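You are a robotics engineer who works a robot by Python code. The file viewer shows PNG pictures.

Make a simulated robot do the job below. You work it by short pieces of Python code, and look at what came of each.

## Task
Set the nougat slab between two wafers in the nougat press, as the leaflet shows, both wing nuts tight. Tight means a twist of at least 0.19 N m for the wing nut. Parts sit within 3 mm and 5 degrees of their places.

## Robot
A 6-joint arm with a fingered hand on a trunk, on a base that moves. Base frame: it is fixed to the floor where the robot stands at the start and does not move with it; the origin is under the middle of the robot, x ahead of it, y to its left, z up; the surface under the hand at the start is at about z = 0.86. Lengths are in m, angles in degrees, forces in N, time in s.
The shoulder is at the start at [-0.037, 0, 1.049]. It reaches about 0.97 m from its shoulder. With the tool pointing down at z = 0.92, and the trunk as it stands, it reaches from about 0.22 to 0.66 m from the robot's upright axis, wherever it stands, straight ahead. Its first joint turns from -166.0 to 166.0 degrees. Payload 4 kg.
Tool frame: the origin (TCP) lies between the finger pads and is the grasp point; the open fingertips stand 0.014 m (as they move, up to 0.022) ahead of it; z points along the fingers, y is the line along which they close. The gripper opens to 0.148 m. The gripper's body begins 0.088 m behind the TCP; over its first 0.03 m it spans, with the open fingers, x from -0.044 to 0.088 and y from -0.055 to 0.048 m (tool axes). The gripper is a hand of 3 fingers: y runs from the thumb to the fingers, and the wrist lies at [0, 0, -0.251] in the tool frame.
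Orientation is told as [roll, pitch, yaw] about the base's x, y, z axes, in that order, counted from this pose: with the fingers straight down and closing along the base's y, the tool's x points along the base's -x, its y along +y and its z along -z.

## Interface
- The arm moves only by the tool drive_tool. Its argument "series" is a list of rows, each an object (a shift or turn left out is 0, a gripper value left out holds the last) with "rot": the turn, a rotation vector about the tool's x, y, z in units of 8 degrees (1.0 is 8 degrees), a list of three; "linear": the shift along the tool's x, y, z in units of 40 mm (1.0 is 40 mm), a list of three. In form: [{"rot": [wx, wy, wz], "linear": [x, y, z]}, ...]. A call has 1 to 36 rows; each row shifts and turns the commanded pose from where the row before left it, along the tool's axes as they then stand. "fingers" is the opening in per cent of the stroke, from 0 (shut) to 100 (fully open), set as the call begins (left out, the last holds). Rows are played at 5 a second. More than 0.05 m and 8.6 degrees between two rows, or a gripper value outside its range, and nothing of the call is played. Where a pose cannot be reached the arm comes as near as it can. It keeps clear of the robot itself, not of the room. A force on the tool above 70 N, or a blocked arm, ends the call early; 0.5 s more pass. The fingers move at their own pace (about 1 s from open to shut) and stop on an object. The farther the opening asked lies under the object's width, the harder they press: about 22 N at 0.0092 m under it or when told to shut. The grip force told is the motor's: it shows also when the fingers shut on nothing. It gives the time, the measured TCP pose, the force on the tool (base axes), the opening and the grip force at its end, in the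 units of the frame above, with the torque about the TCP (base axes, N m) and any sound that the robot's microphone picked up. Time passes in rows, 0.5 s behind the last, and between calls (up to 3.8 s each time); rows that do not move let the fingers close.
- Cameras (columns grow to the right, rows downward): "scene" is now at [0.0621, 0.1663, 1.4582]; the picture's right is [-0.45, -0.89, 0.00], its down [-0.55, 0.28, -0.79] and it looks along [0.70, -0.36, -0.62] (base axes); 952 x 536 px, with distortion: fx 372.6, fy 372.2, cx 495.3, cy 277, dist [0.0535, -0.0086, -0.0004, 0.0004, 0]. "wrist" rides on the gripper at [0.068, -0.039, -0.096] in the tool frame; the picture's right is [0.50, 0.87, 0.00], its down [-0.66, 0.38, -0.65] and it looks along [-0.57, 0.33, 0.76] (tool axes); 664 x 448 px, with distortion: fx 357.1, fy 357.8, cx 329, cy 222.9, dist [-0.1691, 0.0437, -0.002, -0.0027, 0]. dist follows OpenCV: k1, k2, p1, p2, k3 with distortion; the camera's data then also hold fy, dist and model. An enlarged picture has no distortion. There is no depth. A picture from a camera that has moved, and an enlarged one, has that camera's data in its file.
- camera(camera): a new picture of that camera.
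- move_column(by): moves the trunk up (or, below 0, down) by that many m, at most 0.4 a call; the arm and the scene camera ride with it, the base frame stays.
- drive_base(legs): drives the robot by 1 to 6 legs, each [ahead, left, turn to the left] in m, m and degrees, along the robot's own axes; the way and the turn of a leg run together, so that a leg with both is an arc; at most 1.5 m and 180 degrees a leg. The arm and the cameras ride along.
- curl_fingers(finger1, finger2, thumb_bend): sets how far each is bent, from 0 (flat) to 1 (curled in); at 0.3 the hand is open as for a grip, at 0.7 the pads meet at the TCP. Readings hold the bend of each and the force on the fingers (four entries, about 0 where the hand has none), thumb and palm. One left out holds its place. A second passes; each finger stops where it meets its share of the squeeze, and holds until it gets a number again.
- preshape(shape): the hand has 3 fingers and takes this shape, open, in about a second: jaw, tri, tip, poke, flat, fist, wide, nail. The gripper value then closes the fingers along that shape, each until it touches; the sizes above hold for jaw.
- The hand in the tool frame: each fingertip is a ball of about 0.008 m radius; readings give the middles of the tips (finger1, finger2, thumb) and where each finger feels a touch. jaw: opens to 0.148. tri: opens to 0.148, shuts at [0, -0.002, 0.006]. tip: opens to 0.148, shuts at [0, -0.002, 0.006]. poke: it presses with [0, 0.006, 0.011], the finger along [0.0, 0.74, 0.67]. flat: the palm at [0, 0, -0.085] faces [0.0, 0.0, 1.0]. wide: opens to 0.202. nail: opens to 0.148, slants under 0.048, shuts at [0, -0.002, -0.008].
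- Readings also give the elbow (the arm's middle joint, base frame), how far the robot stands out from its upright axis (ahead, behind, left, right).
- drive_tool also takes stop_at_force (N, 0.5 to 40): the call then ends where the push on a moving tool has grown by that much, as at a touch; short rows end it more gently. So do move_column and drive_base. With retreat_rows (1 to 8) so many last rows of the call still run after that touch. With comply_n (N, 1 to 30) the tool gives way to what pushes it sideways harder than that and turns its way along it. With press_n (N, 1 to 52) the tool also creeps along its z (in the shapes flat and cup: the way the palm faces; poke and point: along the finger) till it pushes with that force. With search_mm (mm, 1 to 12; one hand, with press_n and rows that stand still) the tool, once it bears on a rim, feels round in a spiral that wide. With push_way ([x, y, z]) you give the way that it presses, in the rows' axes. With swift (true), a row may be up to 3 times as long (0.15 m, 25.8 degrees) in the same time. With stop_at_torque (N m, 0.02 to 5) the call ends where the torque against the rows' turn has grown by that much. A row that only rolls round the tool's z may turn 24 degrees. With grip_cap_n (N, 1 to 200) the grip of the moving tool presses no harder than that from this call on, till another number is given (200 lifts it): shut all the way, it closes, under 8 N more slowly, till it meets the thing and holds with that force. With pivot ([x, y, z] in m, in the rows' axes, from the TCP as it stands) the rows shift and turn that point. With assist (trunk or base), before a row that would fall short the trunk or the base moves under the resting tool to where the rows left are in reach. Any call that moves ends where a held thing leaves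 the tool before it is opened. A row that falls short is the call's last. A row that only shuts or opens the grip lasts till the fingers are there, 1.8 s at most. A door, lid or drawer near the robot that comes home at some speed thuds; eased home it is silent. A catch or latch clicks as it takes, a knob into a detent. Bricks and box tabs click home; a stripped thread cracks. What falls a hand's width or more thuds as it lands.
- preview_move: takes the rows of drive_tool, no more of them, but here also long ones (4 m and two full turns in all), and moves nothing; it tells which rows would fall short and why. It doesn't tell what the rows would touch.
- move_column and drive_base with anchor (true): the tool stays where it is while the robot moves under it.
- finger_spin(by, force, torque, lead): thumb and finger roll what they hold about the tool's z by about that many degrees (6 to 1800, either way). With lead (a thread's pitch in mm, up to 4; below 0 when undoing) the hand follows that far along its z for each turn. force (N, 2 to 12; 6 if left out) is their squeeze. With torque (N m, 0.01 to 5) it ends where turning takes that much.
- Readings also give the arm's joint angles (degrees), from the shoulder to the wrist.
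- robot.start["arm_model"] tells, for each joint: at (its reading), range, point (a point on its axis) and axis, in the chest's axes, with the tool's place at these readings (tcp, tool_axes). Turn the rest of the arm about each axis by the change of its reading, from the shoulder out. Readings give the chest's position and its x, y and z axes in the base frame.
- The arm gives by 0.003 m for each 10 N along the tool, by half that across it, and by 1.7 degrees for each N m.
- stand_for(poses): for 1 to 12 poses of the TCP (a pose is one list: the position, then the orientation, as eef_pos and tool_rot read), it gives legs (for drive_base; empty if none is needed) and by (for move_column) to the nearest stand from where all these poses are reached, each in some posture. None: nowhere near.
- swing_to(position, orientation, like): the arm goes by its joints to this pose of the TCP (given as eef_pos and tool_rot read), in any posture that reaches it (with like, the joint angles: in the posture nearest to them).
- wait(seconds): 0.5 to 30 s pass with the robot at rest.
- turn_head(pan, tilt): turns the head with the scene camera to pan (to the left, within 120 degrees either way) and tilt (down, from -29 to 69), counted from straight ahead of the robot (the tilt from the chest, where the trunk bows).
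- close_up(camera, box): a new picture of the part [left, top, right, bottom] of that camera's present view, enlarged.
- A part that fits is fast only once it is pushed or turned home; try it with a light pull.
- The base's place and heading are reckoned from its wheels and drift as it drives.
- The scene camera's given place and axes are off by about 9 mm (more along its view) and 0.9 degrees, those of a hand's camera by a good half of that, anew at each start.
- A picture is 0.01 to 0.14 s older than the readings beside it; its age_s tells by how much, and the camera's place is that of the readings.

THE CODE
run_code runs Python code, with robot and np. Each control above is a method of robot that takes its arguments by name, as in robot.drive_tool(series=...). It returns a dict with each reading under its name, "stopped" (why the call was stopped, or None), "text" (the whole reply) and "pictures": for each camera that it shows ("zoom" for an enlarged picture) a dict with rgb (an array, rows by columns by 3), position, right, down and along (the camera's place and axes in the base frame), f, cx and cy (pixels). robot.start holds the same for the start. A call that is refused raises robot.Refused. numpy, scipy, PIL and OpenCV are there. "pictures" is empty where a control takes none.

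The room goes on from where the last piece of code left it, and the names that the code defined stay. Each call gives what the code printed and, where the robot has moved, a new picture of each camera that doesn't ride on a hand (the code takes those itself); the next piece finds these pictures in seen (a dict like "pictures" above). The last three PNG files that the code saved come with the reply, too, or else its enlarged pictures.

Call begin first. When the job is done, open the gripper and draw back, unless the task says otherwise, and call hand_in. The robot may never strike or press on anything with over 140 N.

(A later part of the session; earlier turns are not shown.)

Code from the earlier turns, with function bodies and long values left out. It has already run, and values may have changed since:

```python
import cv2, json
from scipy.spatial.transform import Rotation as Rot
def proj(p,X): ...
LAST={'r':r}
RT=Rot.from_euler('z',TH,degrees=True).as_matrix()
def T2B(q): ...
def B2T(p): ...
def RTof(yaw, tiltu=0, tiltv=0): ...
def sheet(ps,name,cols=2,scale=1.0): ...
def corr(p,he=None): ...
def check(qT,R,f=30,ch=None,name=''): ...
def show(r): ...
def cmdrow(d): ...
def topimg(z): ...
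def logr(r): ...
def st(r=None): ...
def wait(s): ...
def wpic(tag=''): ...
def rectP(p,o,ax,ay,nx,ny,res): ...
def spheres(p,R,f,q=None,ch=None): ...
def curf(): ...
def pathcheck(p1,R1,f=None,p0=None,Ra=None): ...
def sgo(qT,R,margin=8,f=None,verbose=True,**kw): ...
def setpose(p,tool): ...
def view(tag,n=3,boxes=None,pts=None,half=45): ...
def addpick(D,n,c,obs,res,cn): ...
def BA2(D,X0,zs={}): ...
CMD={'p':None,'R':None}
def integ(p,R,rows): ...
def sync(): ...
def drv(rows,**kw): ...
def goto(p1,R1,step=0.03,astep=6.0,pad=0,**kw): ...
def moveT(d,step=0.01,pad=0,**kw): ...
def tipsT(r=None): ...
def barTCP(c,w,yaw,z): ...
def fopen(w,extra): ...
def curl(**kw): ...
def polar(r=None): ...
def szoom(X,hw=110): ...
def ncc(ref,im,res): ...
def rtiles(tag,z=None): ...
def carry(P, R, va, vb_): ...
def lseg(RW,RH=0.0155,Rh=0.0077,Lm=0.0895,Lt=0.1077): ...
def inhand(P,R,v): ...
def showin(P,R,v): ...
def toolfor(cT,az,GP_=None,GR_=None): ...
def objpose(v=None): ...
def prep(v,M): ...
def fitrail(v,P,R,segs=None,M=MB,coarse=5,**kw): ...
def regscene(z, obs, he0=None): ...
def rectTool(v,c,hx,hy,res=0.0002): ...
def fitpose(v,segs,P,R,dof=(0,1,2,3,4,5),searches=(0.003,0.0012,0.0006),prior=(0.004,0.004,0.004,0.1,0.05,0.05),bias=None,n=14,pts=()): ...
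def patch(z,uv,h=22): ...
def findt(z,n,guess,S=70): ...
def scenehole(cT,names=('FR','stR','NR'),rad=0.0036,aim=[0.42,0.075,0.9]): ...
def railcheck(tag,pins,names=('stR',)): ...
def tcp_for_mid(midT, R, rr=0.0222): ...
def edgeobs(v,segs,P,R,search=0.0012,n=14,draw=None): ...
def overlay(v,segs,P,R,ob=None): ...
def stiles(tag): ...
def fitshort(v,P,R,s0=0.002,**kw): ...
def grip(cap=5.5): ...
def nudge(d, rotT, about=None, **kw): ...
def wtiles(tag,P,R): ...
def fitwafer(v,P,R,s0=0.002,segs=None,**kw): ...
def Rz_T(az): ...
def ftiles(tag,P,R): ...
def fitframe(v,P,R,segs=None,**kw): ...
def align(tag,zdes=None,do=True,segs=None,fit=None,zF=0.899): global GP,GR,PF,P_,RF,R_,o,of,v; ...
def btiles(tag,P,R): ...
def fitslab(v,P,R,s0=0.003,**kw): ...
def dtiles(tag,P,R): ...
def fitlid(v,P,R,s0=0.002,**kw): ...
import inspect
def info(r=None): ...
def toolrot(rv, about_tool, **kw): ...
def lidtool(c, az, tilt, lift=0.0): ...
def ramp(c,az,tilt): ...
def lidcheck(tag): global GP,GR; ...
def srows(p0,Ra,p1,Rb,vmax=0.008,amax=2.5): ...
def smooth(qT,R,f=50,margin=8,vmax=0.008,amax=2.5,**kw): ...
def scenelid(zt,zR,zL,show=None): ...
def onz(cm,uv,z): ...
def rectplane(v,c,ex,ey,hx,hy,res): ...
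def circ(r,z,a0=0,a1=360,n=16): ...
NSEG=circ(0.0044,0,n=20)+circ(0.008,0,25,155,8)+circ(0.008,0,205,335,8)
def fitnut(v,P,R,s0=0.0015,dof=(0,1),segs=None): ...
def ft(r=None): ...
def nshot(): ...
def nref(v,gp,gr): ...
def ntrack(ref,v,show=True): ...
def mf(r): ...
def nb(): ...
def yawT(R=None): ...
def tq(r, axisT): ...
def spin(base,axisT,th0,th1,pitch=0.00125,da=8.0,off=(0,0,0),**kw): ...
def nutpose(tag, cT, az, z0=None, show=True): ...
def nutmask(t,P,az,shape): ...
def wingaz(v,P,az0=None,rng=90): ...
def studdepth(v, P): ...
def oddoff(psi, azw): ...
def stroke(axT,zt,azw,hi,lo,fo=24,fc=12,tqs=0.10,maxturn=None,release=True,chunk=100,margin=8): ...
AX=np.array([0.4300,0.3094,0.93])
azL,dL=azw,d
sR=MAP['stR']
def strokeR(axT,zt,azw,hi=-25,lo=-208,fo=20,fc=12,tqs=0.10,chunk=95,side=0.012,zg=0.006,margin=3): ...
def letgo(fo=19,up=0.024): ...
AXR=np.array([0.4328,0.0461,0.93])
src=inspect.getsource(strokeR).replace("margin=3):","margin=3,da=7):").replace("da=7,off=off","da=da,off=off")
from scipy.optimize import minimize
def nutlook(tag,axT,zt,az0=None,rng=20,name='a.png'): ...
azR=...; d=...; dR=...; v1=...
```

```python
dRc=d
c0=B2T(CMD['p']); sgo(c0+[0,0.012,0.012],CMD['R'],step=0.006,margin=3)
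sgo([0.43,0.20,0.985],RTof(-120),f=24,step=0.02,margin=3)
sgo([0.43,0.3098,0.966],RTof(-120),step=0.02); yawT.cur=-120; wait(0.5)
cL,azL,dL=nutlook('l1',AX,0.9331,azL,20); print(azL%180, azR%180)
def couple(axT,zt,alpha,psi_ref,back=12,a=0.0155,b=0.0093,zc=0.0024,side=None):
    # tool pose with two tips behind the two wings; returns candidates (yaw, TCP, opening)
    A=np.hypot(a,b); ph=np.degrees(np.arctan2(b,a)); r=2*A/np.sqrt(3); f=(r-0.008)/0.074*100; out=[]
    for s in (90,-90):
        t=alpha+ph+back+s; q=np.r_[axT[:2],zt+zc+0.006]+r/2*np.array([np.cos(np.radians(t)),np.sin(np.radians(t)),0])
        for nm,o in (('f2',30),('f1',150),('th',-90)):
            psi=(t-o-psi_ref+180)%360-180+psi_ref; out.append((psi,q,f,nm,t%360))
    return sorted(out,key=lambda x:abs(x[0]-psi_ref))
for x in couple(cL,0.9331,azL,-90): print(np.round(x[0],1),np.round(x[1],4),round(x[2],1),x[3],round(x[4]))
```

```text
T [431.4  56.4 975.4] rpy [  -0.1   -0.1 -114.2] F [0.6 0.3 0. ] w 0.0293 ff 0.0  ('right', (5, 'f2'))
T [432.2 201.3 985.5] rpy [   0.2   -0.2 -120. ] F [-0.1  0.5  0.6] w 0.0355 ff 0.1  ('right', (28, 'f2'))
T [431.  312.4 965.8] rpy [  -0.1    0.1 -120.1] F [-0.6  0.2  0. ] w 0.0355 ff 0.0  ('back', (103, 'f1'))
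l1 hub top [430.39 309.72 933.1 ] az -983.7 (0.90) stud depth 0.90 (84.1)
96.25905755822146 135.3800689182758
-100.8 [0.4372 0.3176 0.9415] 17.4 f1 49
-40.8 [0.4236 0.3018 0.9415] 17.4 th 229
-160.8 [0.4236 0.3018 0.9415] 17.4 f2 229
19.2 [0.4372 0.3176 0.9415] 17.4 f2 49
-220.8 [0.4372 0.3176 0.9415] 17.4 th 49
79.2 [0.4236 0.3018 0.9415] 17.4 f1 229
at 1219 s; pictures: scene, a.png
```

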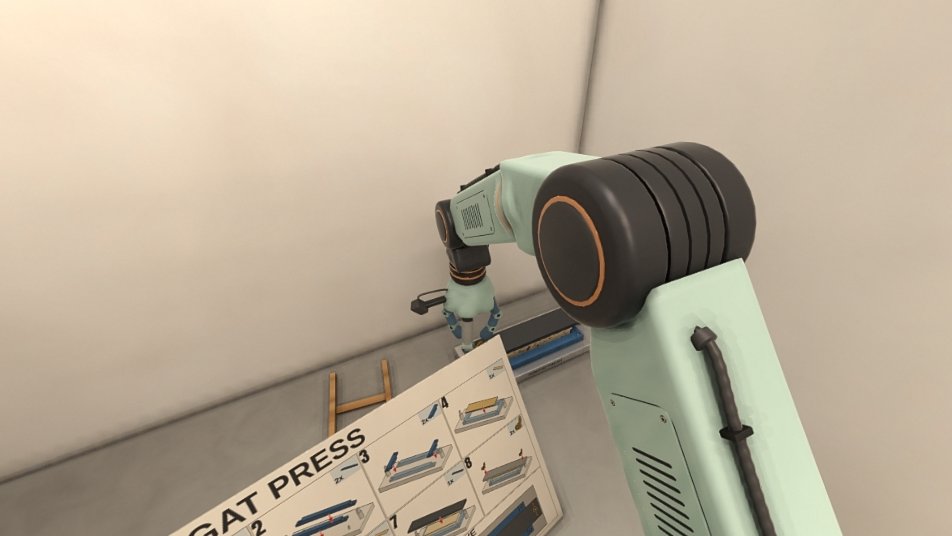

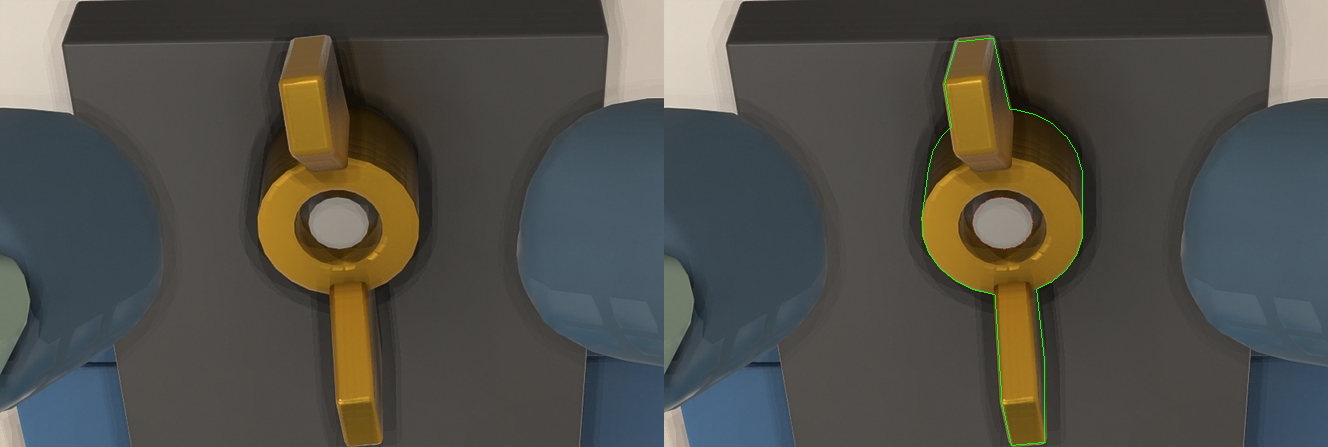

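```python
CP={}
def cplace(axT,zt,cand,margin=3,side=0.0):
    psi,q,f,nm,t=cand; y=yawT.cur; up=np.array([0,0,0.024]); sd=np.array([0,side,0])
    c=B2T(CMD['p']); sgo(np.r_[c[:2],(q+up)[2]],RTof(y),step=0.006,verbose=False,pad=0,margin=margin)
    sgo(q+up+sd,RTof(y),f=f,step=0.015,verbose=False,pad=0,margin=margin,grip_cap_n=40)
    while abs(y-psi)>0.5:
        y=y+np.clip(psi-y,-150,150); sgo(q+up+sd,RTof(y),step=0.01,astep=8,verbose=False,pad=0,margin=margin)
    yawT.cur=psi
    sgo(q+up,RTof(psi),step=0.004,verbose=False,margin=margin,stop_at_force=4)
    sgo(q+up*0.7,RTof(psi),step=0.004,verbose=False,margin=margin,stop_at_force=3)
    sgo(q,RTof(psi),step=0.002,stop_at_force=2.5,margin=margin)
    CP.update(base=(T2B(q),RTof(psi)),ax=np.r_[axT[:2],zt],th=0.0,off=np.zeros(3),psi=psi,log=[])
def tmean(n=3):
    rs=[LAST['r']]+[wait(0.5) for _ in range(n-1)]; return float(np.mean([tq(x,CP['ax']) for x in rs])),np.mean([mf(x) for x in rs],0)
def cstep(dth,n=2,da=2.0,gain=0.0002,**kw):
    F=mf(LAST['r']); CP['off'][:2]+=np.clip(F[:2]*gain,-0.0007,0.0007)*(np.abs(F[:2])>0.6); CP['off'][2]+=np.clip(F[2]*0.0001,-0.0003,0.0003)*(abs(F[2])>1.5)
    t1=CP['th']+dth; r=spin(CP['base'],CP['ax'],CP['th'],t1,da=da,off=CP['off'],**kw)
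    if r['stopped']: t1=t1+((CP['psi']-t1-yawT(CMD['R'])+180)%360-180)
    CP['th']=t1; yawT.cur=CP['psi']-t1; T,F=tmean(n); CP['log'].append((t1,T))
    print('th %.1f tz %.3f'%(t1,T),np.round(F,1),[r['finger forces'][i] for i in (0,1,4)],'w %.4f'%r['width'],np.round(CP['off']*1000,1),r.get('sound') or '',(r['stopped'] or '')[:60]); return T,r
cand=[x for x in couple(cL,0.9331,azL,-90) if x[3]=='th' and x[0]>-100][0]
cplace(cL,0.9331,cand); v0=nshot()
T,r=cstep(10,stop_at_torque=0.08)
for i in range(12):
    T,r=cstep(6 if T<0.035 else 3,stop_at_torque=0.1)
    if T>0.09 or r.get('sound'): break
v1=nshot(); sheet([v0['tiles'][0],v1['tiles'][0]],'a.png',2); print(ft())
```

```text
T [423.7 302.5 941.5] rpy [ -0.1   0.2 -40.7] F [-0.4 -0.3  0.2] w 0.0253 ff 0.0  ('leaf', (59, 'cam'))
th 10.0 tz 0.022 [-0.   0.3  0. ] [0.1, 0.0, 0.1] w 0.0253 [0. 0. 0.]  
th 16.0 tz 0.046 [-0.3 -0.4 -0. ] [0.6, 0.3, 0.1] w 0.0261 [0. 0. 0.]  
th 19.0 tz 0.037 [-0.5 -0.   0.2] [0.8, 0.0, 0.0] w 0.0259 [-0.1  0.   0. ]  
th 22.0 tz 0.004 [-1.  -0.4 -0.4] [1.1, 0.1, 0.0] w 0.0259 [-0.1  0.   0. ]  
th 28.0 tz 0.002 [-1.1 -0.  -0.1] [1.1, 0.0, 0.1] w 0.0259 [-0.3  0.   0. ]  
th 34.0 tz -0.008 [-0.3  0.2 -0.3] [0.7, 0.4, 0.1] w 0.0263 [-0.6  0.   0. ]  
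th 40.0 tz 0.037 [-0.2  0.7  0.3] [1.2, 0.9, 0.0] w 0.0260 [-0.6  0.   0. ]  
th 43.0 tz 0.060 [ 0.3  0.1 -0.1] [1.0, 1.0, 0.1] w 0.0262 [-0.6  0.1  0. ]  
th 46.0 tz 0.017 [ 0.  -0.6 -0. ] [1.0, 1.6, 0.1] w 0.0254 [-0.6  0.1  0. ]  
th 52.0 tz 0.054 [-0.3  0.1 -0.6] [1.5, 1.2, 0.1] w 0.0268 [-0.6 -0.1  0. ]  
th 55.0 tz 0.073 [ 0.5 -0.3  0.1] [1.5, 1.9, 0.0] w 0.0259 [-0.6 -0.1  0. ]  
th 58.0 tz 0.068 [ 0.3 -0.4 -0.2] [1.5, 1.8, 0.0] w 0.0264 [-0.6 -0.1  0. ]  
th 61.0 tz 0.064 [-0.1  0.1 -0.8] [2.0, 2.2, 0.1] w 0.0262 [-0.6 -0.1  0. ]  
tips [[18.3, 10.1, 5.3], [-18.5, 10.0, 6.2], [0.6, -20.8, 5.5]] touch [[18.2, 17.4, 1.8], [-14.5, 5.2, 5.6], None]
at 1251 s; pictures: scene, a.png
```

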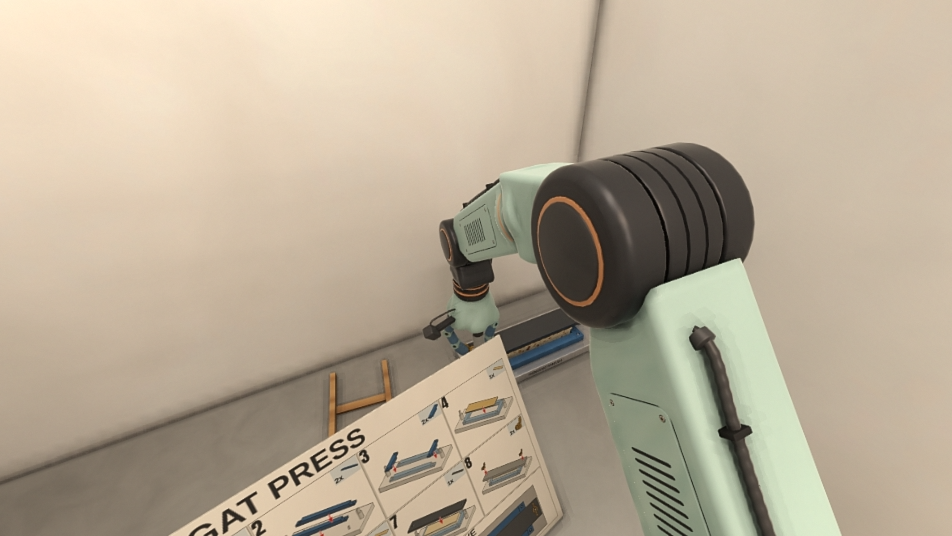

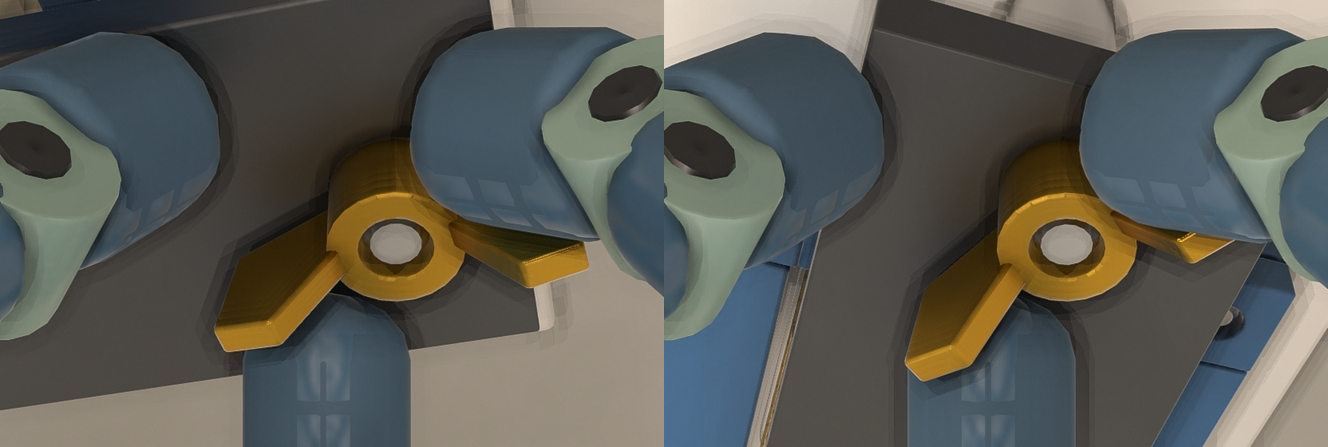

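```python
for i in range(14):
    T,r=cstep(6,n=3,stop_at_torque=0.12)
    Tf=(r['finger forces'][0]+r['finger forces'][1])*0.0155
    if (T+Tf)/2>0.155 or r.get('sound') or r['stopped'] or yawT.cur<-235: break
v1=nshot(); sheet([v1['tiles'][0]],'a.png',1); print(ft(),yawT.cur,Tf)
```

```text
th 67.0 tz 0.069 [ 0.2  1.  -0.6] [2.6, 2.3, 0.0] w 0.0262 [-0.6 -0.1  0. ]  
th 73.0 tz 0.086 [ 0.1  0.  -0.9] [2.5, 2.6, 0.0] w 0.0253 [-0.6  0.1  0. ]  
th 79.0 tz 0.110 [ 1.  -1.6  0.2] [2.2, 4.0, 0.0] w 0.0258 [-0.6  0.1  0. ]  
th 85.0 tz 0.136 [ 0.9 -2.1 -0.8] [2.7, 4.7, 0.0] w 0.0255 [-0.4 -0.3  0. ]  
th 91.0 tz 0.115 [ 0.6 -2.  -1.2] [2.9, 4.4, 0.1] w 0.0262 [-0.2 -0.8  0. ]  
th 97.0 tz 0.183 [-0.5 -1.9  0.1] [3.4, 5.2, 0.0] w 0.0258 [-0.  -1.1  0. ]  
tips [[18.4, 9.9, 6.0], [-17.9, 11.5, 6.4], [0.6, -20.8, 5.5]] touch [[19.2, 15.4, 1.5], [-16.0, 4.0, 5.8], None] -137.77718590970505 0.1333
at 1265 s; pictures: scene, a.png
```

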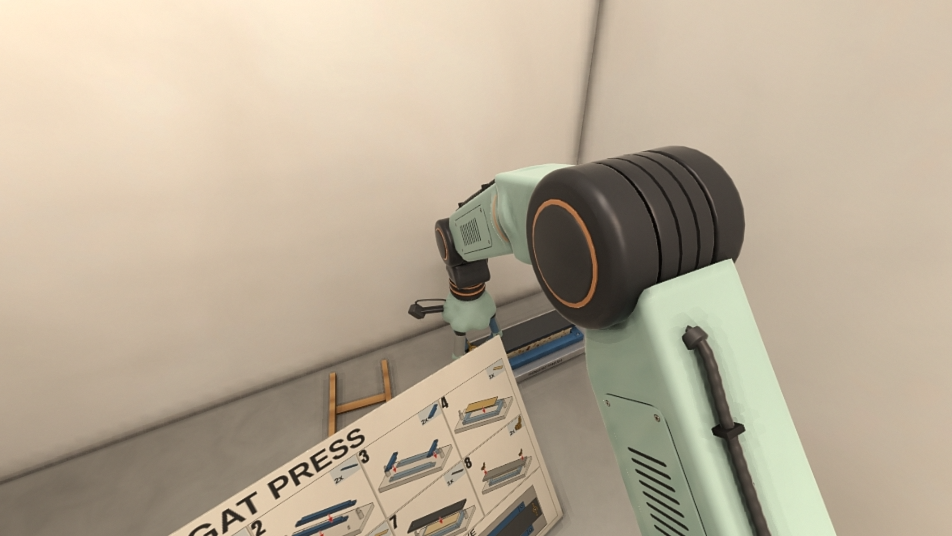

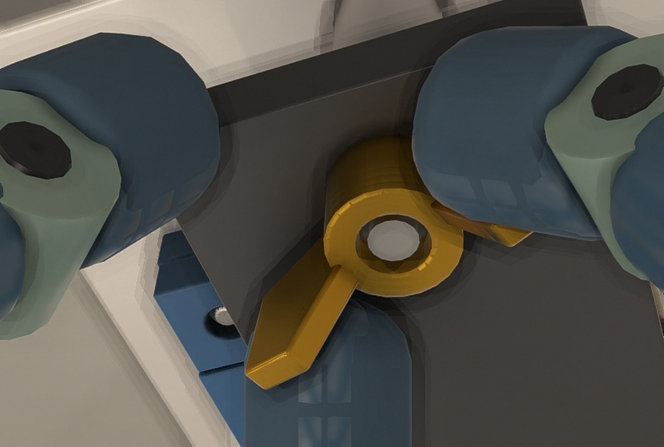

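```python
def cleave():
    th=CP['th']; r=spin(CP['base'],CP['ax'],th,th-13,da=3,off=CP['off']*0.5); yawT.cur=CP['psi']-(th-13); print('backed off',info(),r.get('sound'))
    moveT([0,0,0.025],step=0.005,pad=2,stop_at_force=4)
cleave()
sgo(np.r_[cL[:2],0.967],CMD['R'],f=24,step=0.005); wait(0.5)
cL,azL2,dL=nutlook('l2',cL,0.9328,azL-78,25); print('left turned',azL-azL2)
sgo([0.43,0.20,0.98],RTof(-90),step=0.02)
sgo([0.4328,0.060,0.968],RTof(-62),f=20,step=0.015,margin=3); yawT.cur=-62
sgo([0.4328,0.050,0.967],RTof(-62),step=0.005,margin=3); wait(0.5)
cR,azR,dR=nutlook('r6',AXR,0.9331,azR,20,name='b.png')
cand=[x for x in couple(cR,0.9331,azR,-60) if x[3]=='f1' and 40<x[4]<140][0]; print(cand)
for th in range(0,161,20):
    dRr=Rot.from_euler('z',-th,degrees=True).as_matrix(); check(cR+dRr@(cand[1]-cR),RTof(cand[0]-th),17.4,name=str(th))
```

```text
backed off T [421.5 314.7 941.3] rpy [   0.    -0.  -125.1] F [ 0.5 -1.3 -0.7] w 0.0252 ff 0.0  ffs [0.1, 1.2, 0.0] tz [935.1 935.7 935.8] None
T [430.7 310.2 966.7] rpy [   0.    -0.  -125.1] F [ 0.3 -0.2  0.4] w 0.0350 ff 0.0  ('back', (102, 'f1'))
l2 hub top [430.29 309.38 932.8 ] az -1058.3 (0.97) stud depth 0.75 (91.5)
left turned 74.5699216405585
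T [430.3 199.5 980.9] rpy [ -0.    0.2 -90.1] F [-0.1 -0.8  0.2] w 0.0350 ff 0.0  ('leaf', (102, 'cam'))
T [432.   60.5 967. ] rpy [ -0.2   0.  -61.9] F [ 0.6 -0.3  0.1] w 0.0289 ff 0.0  ('right', (28, 'wrist'))
T [432.1  49.5 966.7] rpy [ -0.1  -0.  -61.9] F [ 0.2  0.2 -0.4] w 0.0289 ff 0.1  ('right', (18, 'wrist'))
r6 hub top [432.35  45.95 933.1 ] az -1484.7 (0.93) stud depth 0.80 (44.6)
(np.float64(-61.75304511919239), array([0.4327, 0.0564, 0.9415]), np.float64(17.39501379182202), 'f1', np.float64(88.2469548808076))
0 [0.433 0.056 0.942] q [ 27  37  70   5  64 -57] err 0.0 {'back': (106, 'f2'), 'right': (24, 'wrist'), 'leaf': (172, 'elbow')}
20 [0.436 0.056 0.942] q [ 27  38  69   5  65 -37] err 0.0 {'back': (106, 'wrist'), 'right': (24, 'wrist'), 'leaf': (169, 'elbow')}
40 [0.439 0.054 0.942] q [ 27  38  68   5  65 -17] err 0.0 {'back': (103, 'wrist'), 'right': (14, 'f2'), 'leaf': (166, 'elbow')}
60 [0.442 0.051 0.942] q [27 39 67  5 66  3] err 0.0 {'back': (96, 'f1'), 'right': (8, 'f2'), 'leaf': (164, 'elbow')}
80 [0.443 0.047 0.942] q [27 39 66  5 66 22] err 0.0 {'back': (89, 'f1'), 'right': (8, 'f2'), 'leaf': (163, 'elbow')}
100 [0.443 0.044 0.942] q [28 40 66  5 66 42] err 0.0 {'back': (68, 'cam'), 'right': (12, 'wrist'), 'leaf': (163, 'elbow')}
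120 [0.441 0.04  0.942] q [28 40 66  5 66 62] err 0.0 {'back': (50, 'cam'), 'right': (8, 'wrist'), 'leaf': (164, 'elbow')}
140 [0.439 0.038 0.942] q [28 40 66  5 66 81] err 0.0 {'back': (44, 'cam'), 'right': (6, 'wrist'), 'leaf': (165, 'elbow')}
160 [0.436 0.036 0.942] q [ 29  39  67   5  66 101] err 0.0 {'back': (48, 'cam'), 'right': (-4, 'f1'), 'leaf': (168, 'elbow')}
at 1277 s; pictures: scene, a.png, b.png
```

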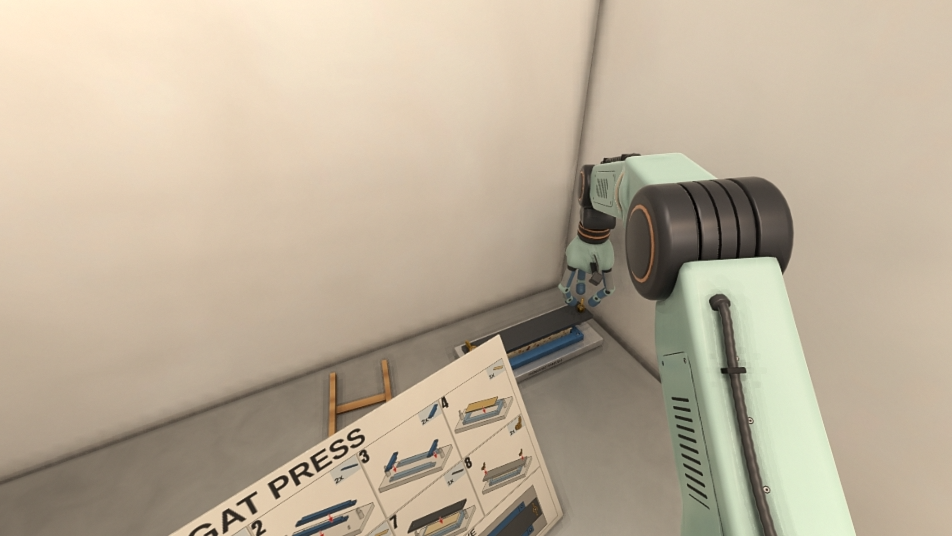

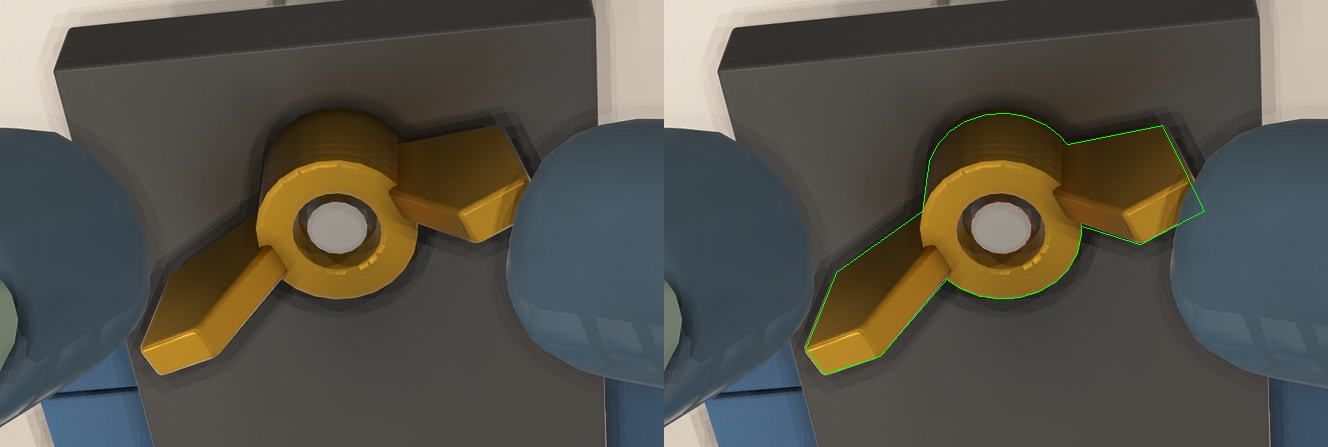

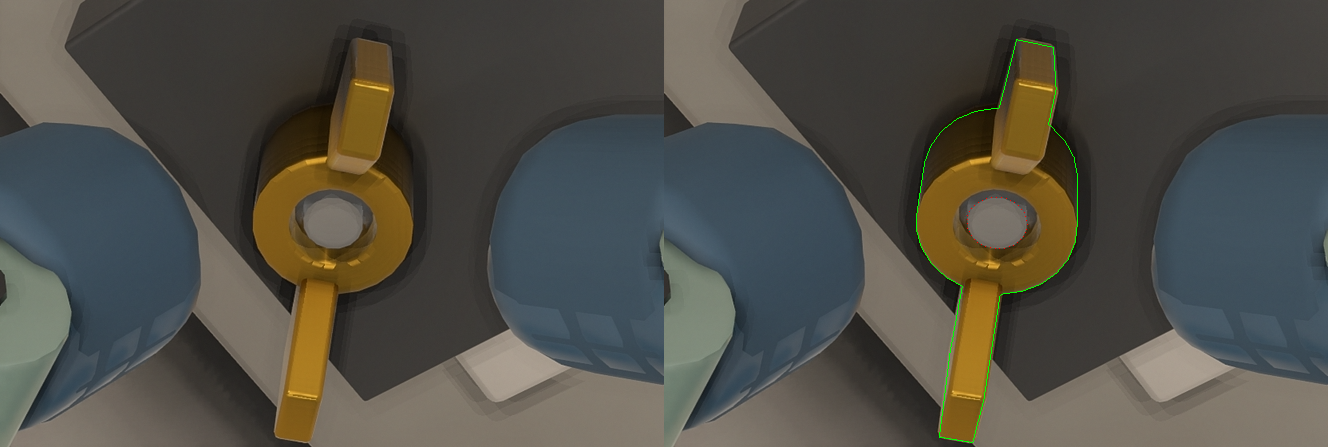

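```python
cplace(cR,0.9331,cand); v0=nshot()
T,r=cstep(14,stop_at_torque=0.1)
def tighten(goal,idx,thmax,step=6):
    hist=[]
    while CP['th']+step<=thmax:
        T,r=cstep(step,n=3,stop_at_torque=0.12,stop_at_force=9); Tf=sum(r['finger forces'][i] for i in idx)*0.0155; hist.append((CP['th'],T,Tf))
        if r.get('sound') or (r['stopped'] and 'left the tool' not in r['stopped']): print('!!',r['stopped'],r.get('sound')); break
        if (T+Tf)/2>goal or T>goal+0.05: break
    return np.array(hist)
H=tighten(0.16,(1,4),130); print(np.round(H,3).T)
v1=nshot(); sheet([v0['tiles'][0],v1['tiles'][0]],'a.png',2); print(ft())
```

```text
T [433.4  57.1 941.9] rpy [  0.3   0.1 -61.9] F [ 0.2 -1.1  0.6] w 0.0253 ff 0.2  ('right', (24, 'wrist'))
th 14.0 tz 0.040 [ 0.4 -0.1 -0.1] [0.0, 1.2, 0.8] w 0.0252 [0. 0. 0.]  
th 20.0 tz 0.084 [ 1.3  0.1 -0. ] [0.1, 3.8, 2.8] w 0.0248 [0. 0. 0.]  
th 26.0 tz 0.143 [-0.3  0.1 -0.9] [0.0, 3.7, 3.8] w 0.0255 [0.3 0.  0. ]  
th 32.0 tz 0.143 [-2.3  0.4 -0.8] [0.0, 3.2, 4.9] w 0.0254 [0.3 0.  0. ]  
th 38.0 tz 0.172 [ 0.1 -0.6 -0.1] [0.1, 4.9, 5.0] w 0.0238 [-0.3  0.2  0. ]  
[[20.    26.    32.    38.   ]
 [ 0.084  0.143  0.143  0.172]
 [ 0.102  0.116  0.126  0.153]]
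tips [[17.8, 10.1, 6.2], [-18.1, 11.2, 6.1], [-0.4, -20.0, 5.5]] touch [None, [-23.3, 10.0, 1.0], [4.1, -16.6, 5.6]]
at 1296 s; pictures: scene, a.png
```

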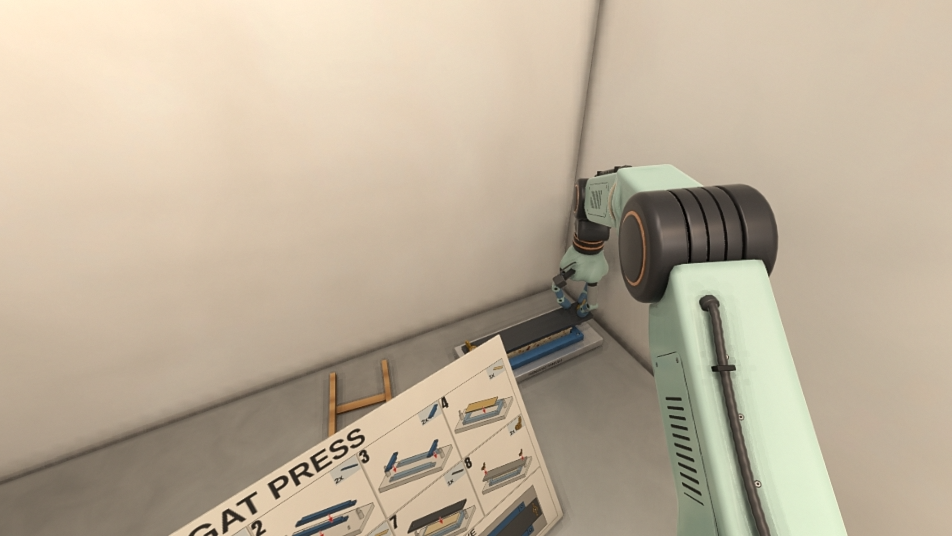

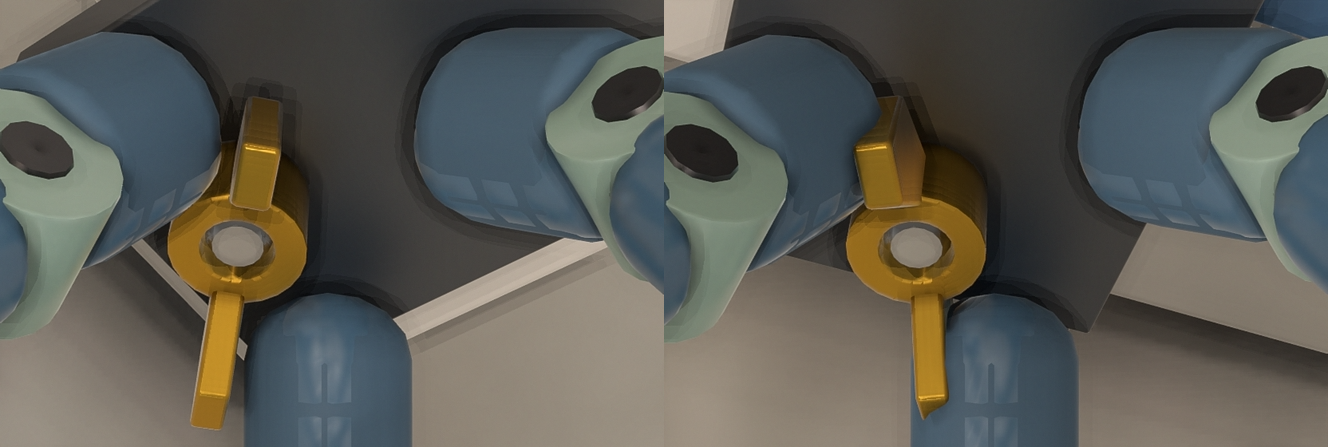

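```python
H=tighten(0.26,(1,4),130); print(np.round(H,3).T)
T,F=tmean(8); print('mean torque %.3f'%T,F,info())
v1=nshot(); sheet([v1['tiles'][0],cv2.resize(szoom(T2B(sR+[0,0.02,0.0]),40)['rgb'],(796,448))],'a.png',2); print(ft())
```

```text
th 44.0 tz 0.191 [ 1.  -0.8  0.1] [0.0, 5.7, 5.0] w 0.0254 [-0.1  0.2  0. ]  
th 50.0 tz 0.240 [ 0.4 -0.9 -0.1] [0.1, 6.3, 5.8] w 0.0257 [-0.1  0.   0. ]  
th 56.0 tz 0.250 [ 0.8 -0.7 -0.5] [0.0, 6.7, 6.2] w 0.0255 [-0.  -0.2  0. ]  
th 62.0 tz 0.263 [-0.1 -0.1 -1.7] [0.0, 7.0, 7.5] w 0.0257 [ 0.2 -0.2  0. ]  
th 68.0 tz 0.320 [-1.2  0.3 -0.4] [0.1, 7.8, 9.0] w 0.0264 [ 0.2 -0.2 -0.2]  
[[44.    50.    56.    62.    68.   ]
 [ 0.191  0.24   0.25   0.263  0.32 ]
 [ 0.166  0.188  0.2    0.225  0.26 ]]
mean torque 0.322 [-1.0112  0.575  -0.0625] T [441.9  49.1 942. ] rpy [   0.2    0.1 -129.5] F [-1.2  0.4 -0.3] w 0.0250 ff 0.2  ffs [0.0, 8.1, 8.6] tz [935.9 936.6 935.8]
tips [[17.8, 10.1, 6.2], [-18.1, 10.0, 5.4], [0.1, -21.7, 6.1]] touch [None, [-23.6, 8.5, 1.8], [2.5, -17.0, 5.6]]
at 1312 s; pictures: scene, a.png
```

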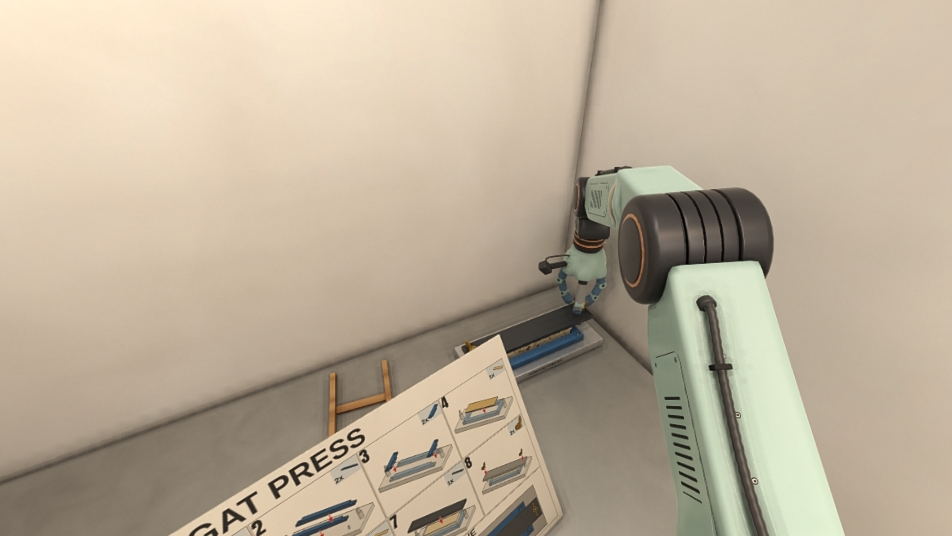

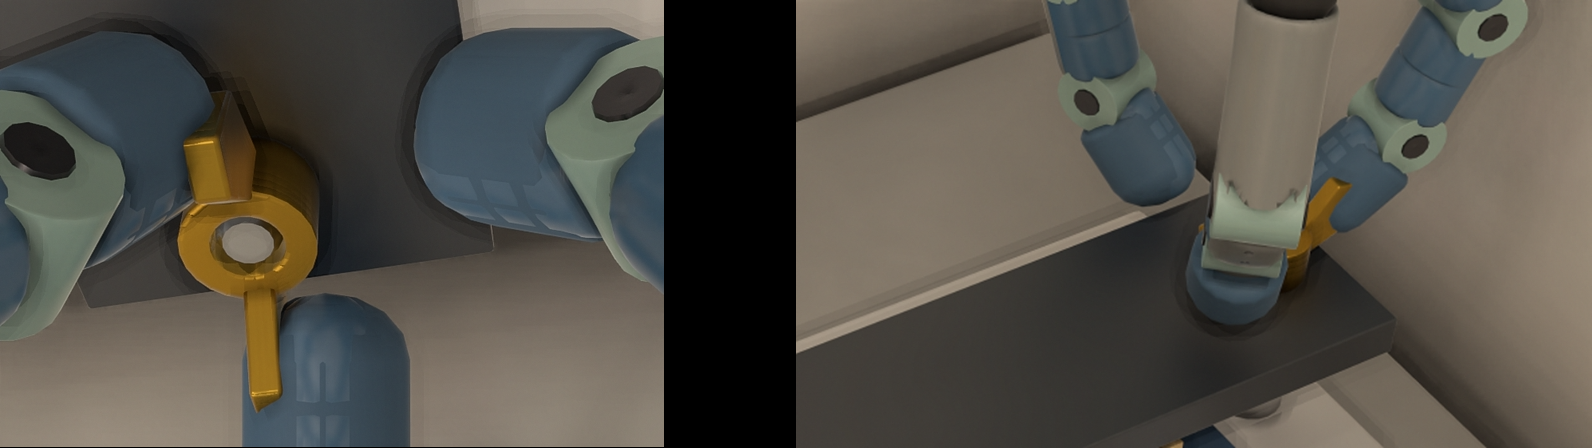

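```python
th=CP['th']; r=spin(CP['base'],CP['ax'],th,th-20,da=3,off=CP['off']*0.5); yawT.cur=CP['psi']-(th-20); print('backed off',info(),r.get('sound'))
moveT([0,0,0.025],step=0.005,pad=2,stop_at_force=4)
sgo([0.4328,0.056,0.967],CMD['R'],step=0.005,margin=3)
sgo([0.4328,0.056,0.967],RTof(-70),margin=3); sgo([0.4328,0.049,0.967],RTof(-70),f=20,step=0.005,margin=3); yawT.cur=-70; wait(0.5)
cR,azR2,dR=nutlook('r7',AXR,0.9329,azR-46,25,name='b.png'); print('right turned',azR-azR2)
sgo([0.4328,0.070,0.98],RTof(-70),step=0.008,margin=3)
sgo([0.43,0.20,0.985],RTof(-80),f=24,step=0.02)
sgo(np.r_[cL[:2],0.967],RTof(-70),step=0.02); yawT.cur=-70; wait(0.5)
cL,azL3,dL=nutlook('l3',cL,0.9328,azL2,15); print('left change',azL2-azL3)
for x in couple(cL,0.9329,azL3,-60): print(np.round(x[0],1),np.round(x[1],4),round(x[2],1),x[3],round(x[4]))
```

```text
backed off T [440.5  52.6 941. ] rpy [  -0.    -0.1 -110.4] F [ 0.8  0.7 -0.3] w 0.0256 ff 0.1  ffs [0.0, 0.0, 0.0] tz [934.7 935.6 934.9] None
T [432.8  56.6 968. ] rpy [   0.1   -0.1 -110.4] F [-0.3  0.6  0.2] w 0.0255 ff 0.0  ('right', (12, 'f2'))
T [432.7  55.1 967. ] rpy [  0.1   0.  -70. ] F [0.2 0.8 0.2] w 0.0255 ff 0.0  ('right', (16, 'f2'))
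T [433.2  48.6 967.3] rpy [  0.1  -0.  -70. ] F [-0.1 -0.2  1.5] w 0.0294 ff 0.1  ('right', (17, 'wrist'))
r7 hub top [432.66  46.49 932.9 ] az -1531.3 (0.96) stud depth 0.70 (52.4)
right turned 46.57297294163618
T [432.7  70.8 980.1] rpy [  0.1  -0.1 -70.1] F [-0.5  0.1 -0.2] w 0.0294 ff 0.1  ('right', (24, 'wrist'))
T [430.5 201.7 984.4] rpy [  0.2  -0.1 -80.1] F [-0.7  0.2  0.1] w 0.0341 ff 0.0  ('right', (57, 'wrist'))
T [429.7 308.8 967.6] rpy [  0.1   0.1 -70. ] F [-0.5 -0.   0.3] w 0.0341 ff 0.1  ('leaf', (73, 'cam'))
l3 hub top [430.07 309.9  932.8 ] az -1057.9 (0.96) stud depth 0.75 (86.2)
left change -0.39609083074242335
-55.0 [0.4395 0.3055 0.9413] 17.4 f2 335
-115.0 [0.4206 0.3143 0.9413] 17.4 th 155
5.0 [0.4206 0.3143 0.9413] 17.4 f1 155
-175.0 [0.4395 0.3055 0.9413] 17.4 f1 335
65.0 [0.4395 0.3055 0.9413] 17.4 th 335
-235.0 [0.4206 0.3143 0.9413] 17.4 f2 155
at 1325 s; pictures: scene, b.png, a.png
```

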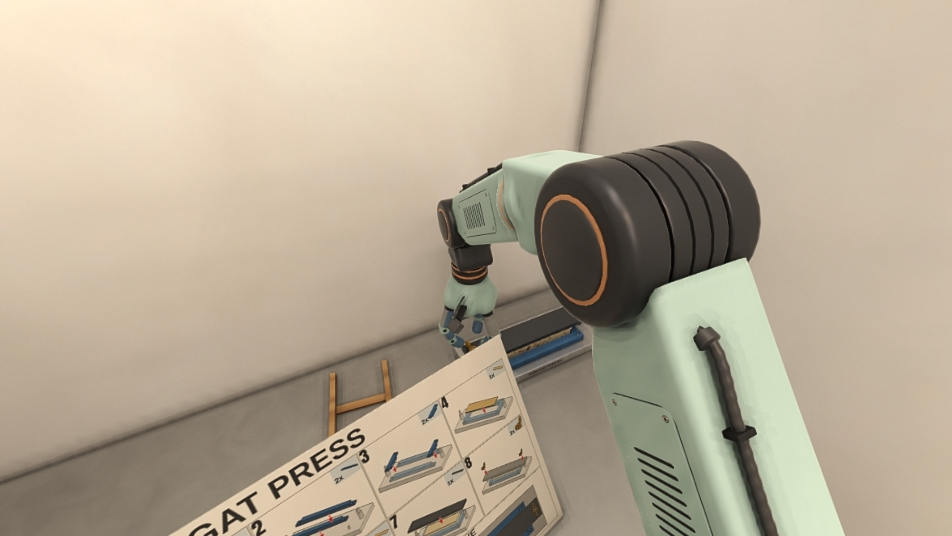

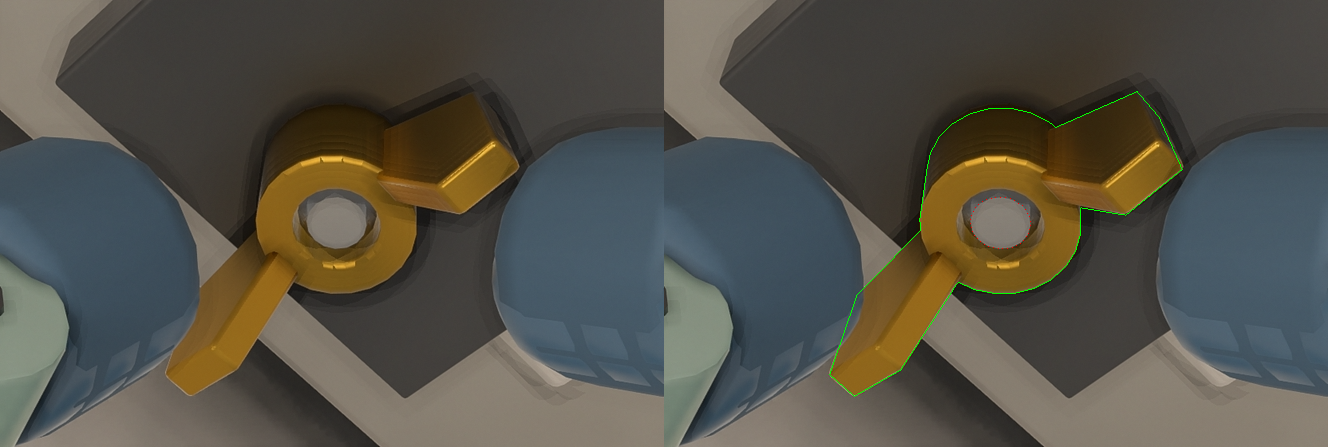

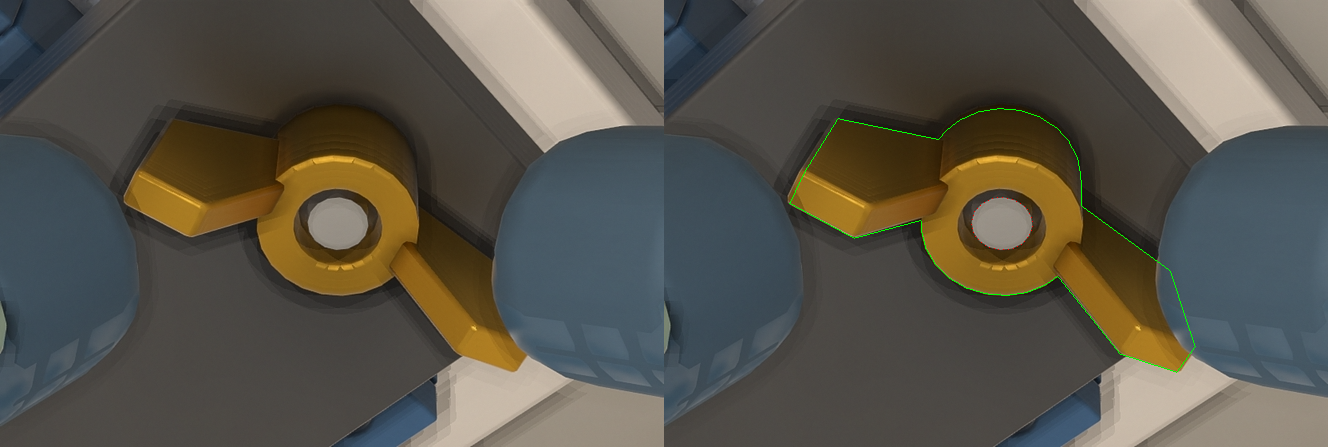

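```python
cand=[x for x in couple(cL,0.9329,azL3,-60) if x[3]=='f1' and abs(x[0]-5)<20][0]
cplace(cL,0.9329,cand); v0=nshot()
T,r=cstep(14,stop_at_torque=0.1)
H=tighten(0.265,(1,4),130,step=5); print(np.round(H,3).T)
T,F=tmean(8); print('mean torque %.3f'%T,F,info())
v1=nshot(); sheet([v0['tiles'][0],v1['tiles'][0]],'a.png',2); print(ft())
```

```text
T [420.1 314.7 941.7] rpy [ 0.1 -0.   5.2] F [-0.   0.9 -0.1] w 0.0267 ff 0.0  ('leaf', (87, 'fore'))
th 14.0 tz 0.043 [-0.1  1.  -0.4] [0.0, 1.2, 0.2] w 0.0268 [0. 0. 0.]  
th 19.0 tz 0.116 [ 0.4 -1.2 -0.5] [0.0, 2.7, 3.8] w 0.0260 [0.  0.2 0. ]  
th 24.0 tz 0.176 [-1.2 -0.4 -3. ] [0.1, 4.7, 4.8] w 0.0262 [ 0.  -0.2  0. ]  
th 29.0 tz 0.178 [-0.4 -1.4 -0.2] [0.0, 4.5, 5.6] w 0.0262 [-0.3 -0.2 -0.3]  
th 34.0 tz 0.232 [-0.6 -2.7 -0.4] [0.0, 3.9, 6.8] w 0.0255 [-0.3 -0.5 -0.3]  
th 39.0 tz 0.236 [-0.5 -2.7 -0.1] [0.0, 4.8, 7.4] w 0.0267 [-0.3 -1.  -0.3]  
th 44.0 tz 0.252 [-0.8 -0.6  0.2] [0.0, 6.4, 7.3] w 0.0263 [-0.4 -1.5 -0.3]  
th 49.0 tz 0.251 [0.6 0.1 0.1] [0.1, 7.4, 7.3] w 0.0258 [-0.6 -1.5 -0.3]  
th 54.0 tz 0.298 [-0.5  1.5 -0.4] [0.0, 8.6, 7.1] w 0.0258 [-0.6 -1.5 -0.3]  
[[19.    24.    29.    34.    39.    44.    49.    54.   ]
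 [ 0.116  0.176  0.178  0.232  0.236  0.252  0.251  0.298]
 [ 0.101  0.147  0.157  0.166  0.189  0.212  0.228  0.243]]
mean torque 0.285 [-0.7825  1.7975 -0.3613] T [428.5 318.8 940.8] rpy [ -0.1  -0.1 -48.7] F [-1.4  2.   0.5] w 0.0263 ff 0.1  ffs [0.0, 8.7, 7.0] tz [934.5 935.2 934.4]
tips [[17.9, 11.7, 6.2], [-17.9, 10.4, 5.6], [0.1, -20.3, 6.4]] touch [None, [-22.1, 10.0, 3.4], [3.9, -16.5, 5.7]]
at 1361 s; pictures: scene, a.png
```

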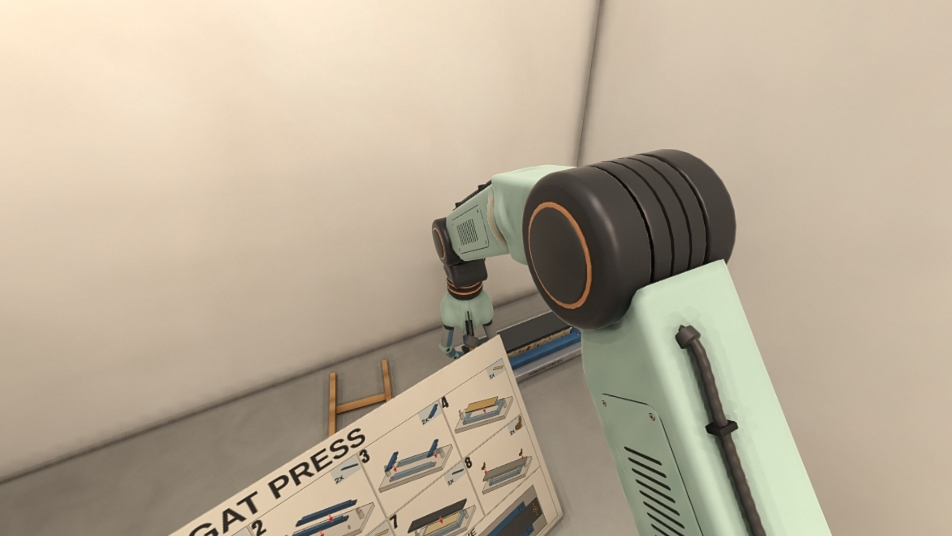

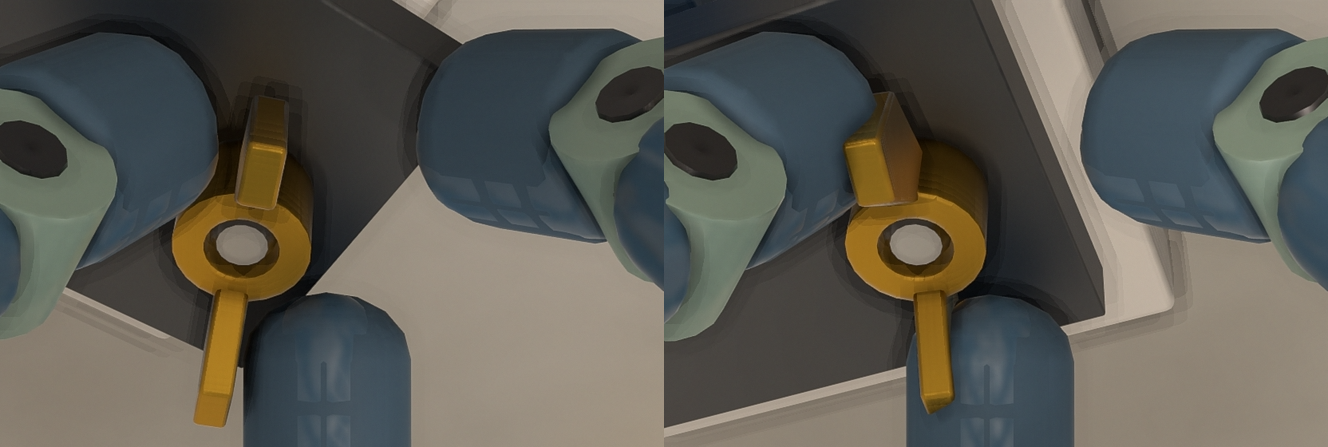

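```python
T,r=cstep(4,n=8,stop_at_torque=0.1)
th=CP['th']; r=spin(CP['base'],CP['ax'],th,th-20,da=3,off=CP['off']*0.3); yawT.cur=CP['psi']-(th-20); print('backed off',info(),r.get('sound'))
moveT([0,0,0.025],step=0.005,pad=2,stop_at_force=4)
sgo(np.r_[cL[:2],0.967],RTof(-45),f=24,step=0.005); yawT.cur=-45; wait(0.5)
cL,azL4,dL=nutlook('l4',cL,0.9328,azL3-38,20,name='b.png'); print('left turned',azL3-azL4, azL4%180)
sgo([0.43,0.20,0.98],RTof(-70),step=0.02)
sgo([0.4328,0.062,0.968],RTof(-70),f=20,step=0.015,margin=3); yawT.cur=-70
sgo([0.4328,0.049,0.967],RTof(-70),step=0.005,margin=3); wait(0.5)
cR,azR3,dR=nutlook('r8',AXR,0.9329,azR2,15); print('right change',azR2-azR3,azR3%180)
for x in couple(cR,0.9329,azR3,-90): print(np.round(x[0],1),np.round(x[1],4),round(x[2],1),x[3],round(x[4]))
```

```text
th 58.0 tz 0.292 [ 0.9 -0.   0. ] [0.1, 8.6, 8.0] w 0.0253 [-0.8 -1.2 -0.3]  
backed off T [425.8 319.1 940.4] rpy [  0.1   0.2 -33.5] F [-0.  -0.2  0.1] w 0.0262 ff 0.0  ffs [0.0, 0.1, 0.0] tz [934.3 935.6 933.5] None
T [430.2 310.  967.1] rpy [  0.1   0.1 -45.4] F [-0.9 -0.3 -0.4] w 0.0354 ff 0.0  ('leaf', (54, 'cam'))
l4 hub top [430.83 310.4  932.8 ] az -1092.9 (0.94) stud depth 0.70 (76.6)
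left turned 34.990337188756484 167.0948895596489
T [429.9 200.4 980.2] rpy [ -0.    0.3 -70.1] F [-0.5  0.6 -0.4] w 0.0357 ff 0.1  ('leaf', (59, 'cam'))
T [432.2  60.3 966.6] rpy [ -0.1   0.3 -70. ] F [ 0.4 -0.2  0.4] w 0.0300 ff 0.0  ('right', (30, 'wrist'))
T [432.2  48.3 967.3] rpy [  0.2  -0.1 -70. ] F [ 0.1 -0.6 -0.1] w 0.0300 ff 0.0  ('right', (17, 'wrist'))
r8 hub top [432.05  46.05 932.9 ] az -1531.2 (0.96) stud depth 0.75 (53.5)
right change -0.10387134625898398 88.81409675335681
-108.2 [0.4398 0.053  0.9413] 17.4 f1 42
-48.2 [0.4243 0.0391 0.9413] 17.4 th 222
-168.2 [0.4243 0.0391 0.9413] 17.4 f2 222
11.8 [0.4398 0.053  0.9413] 17.4 f2 42
-228.2 [0.4398 0.053  0.9413] 17.4 th 42
71.8 [0.4243 0.0391 0.9413] 17.4 f1 222
at 1377 s; pictures: scene, b.png, a.png
```

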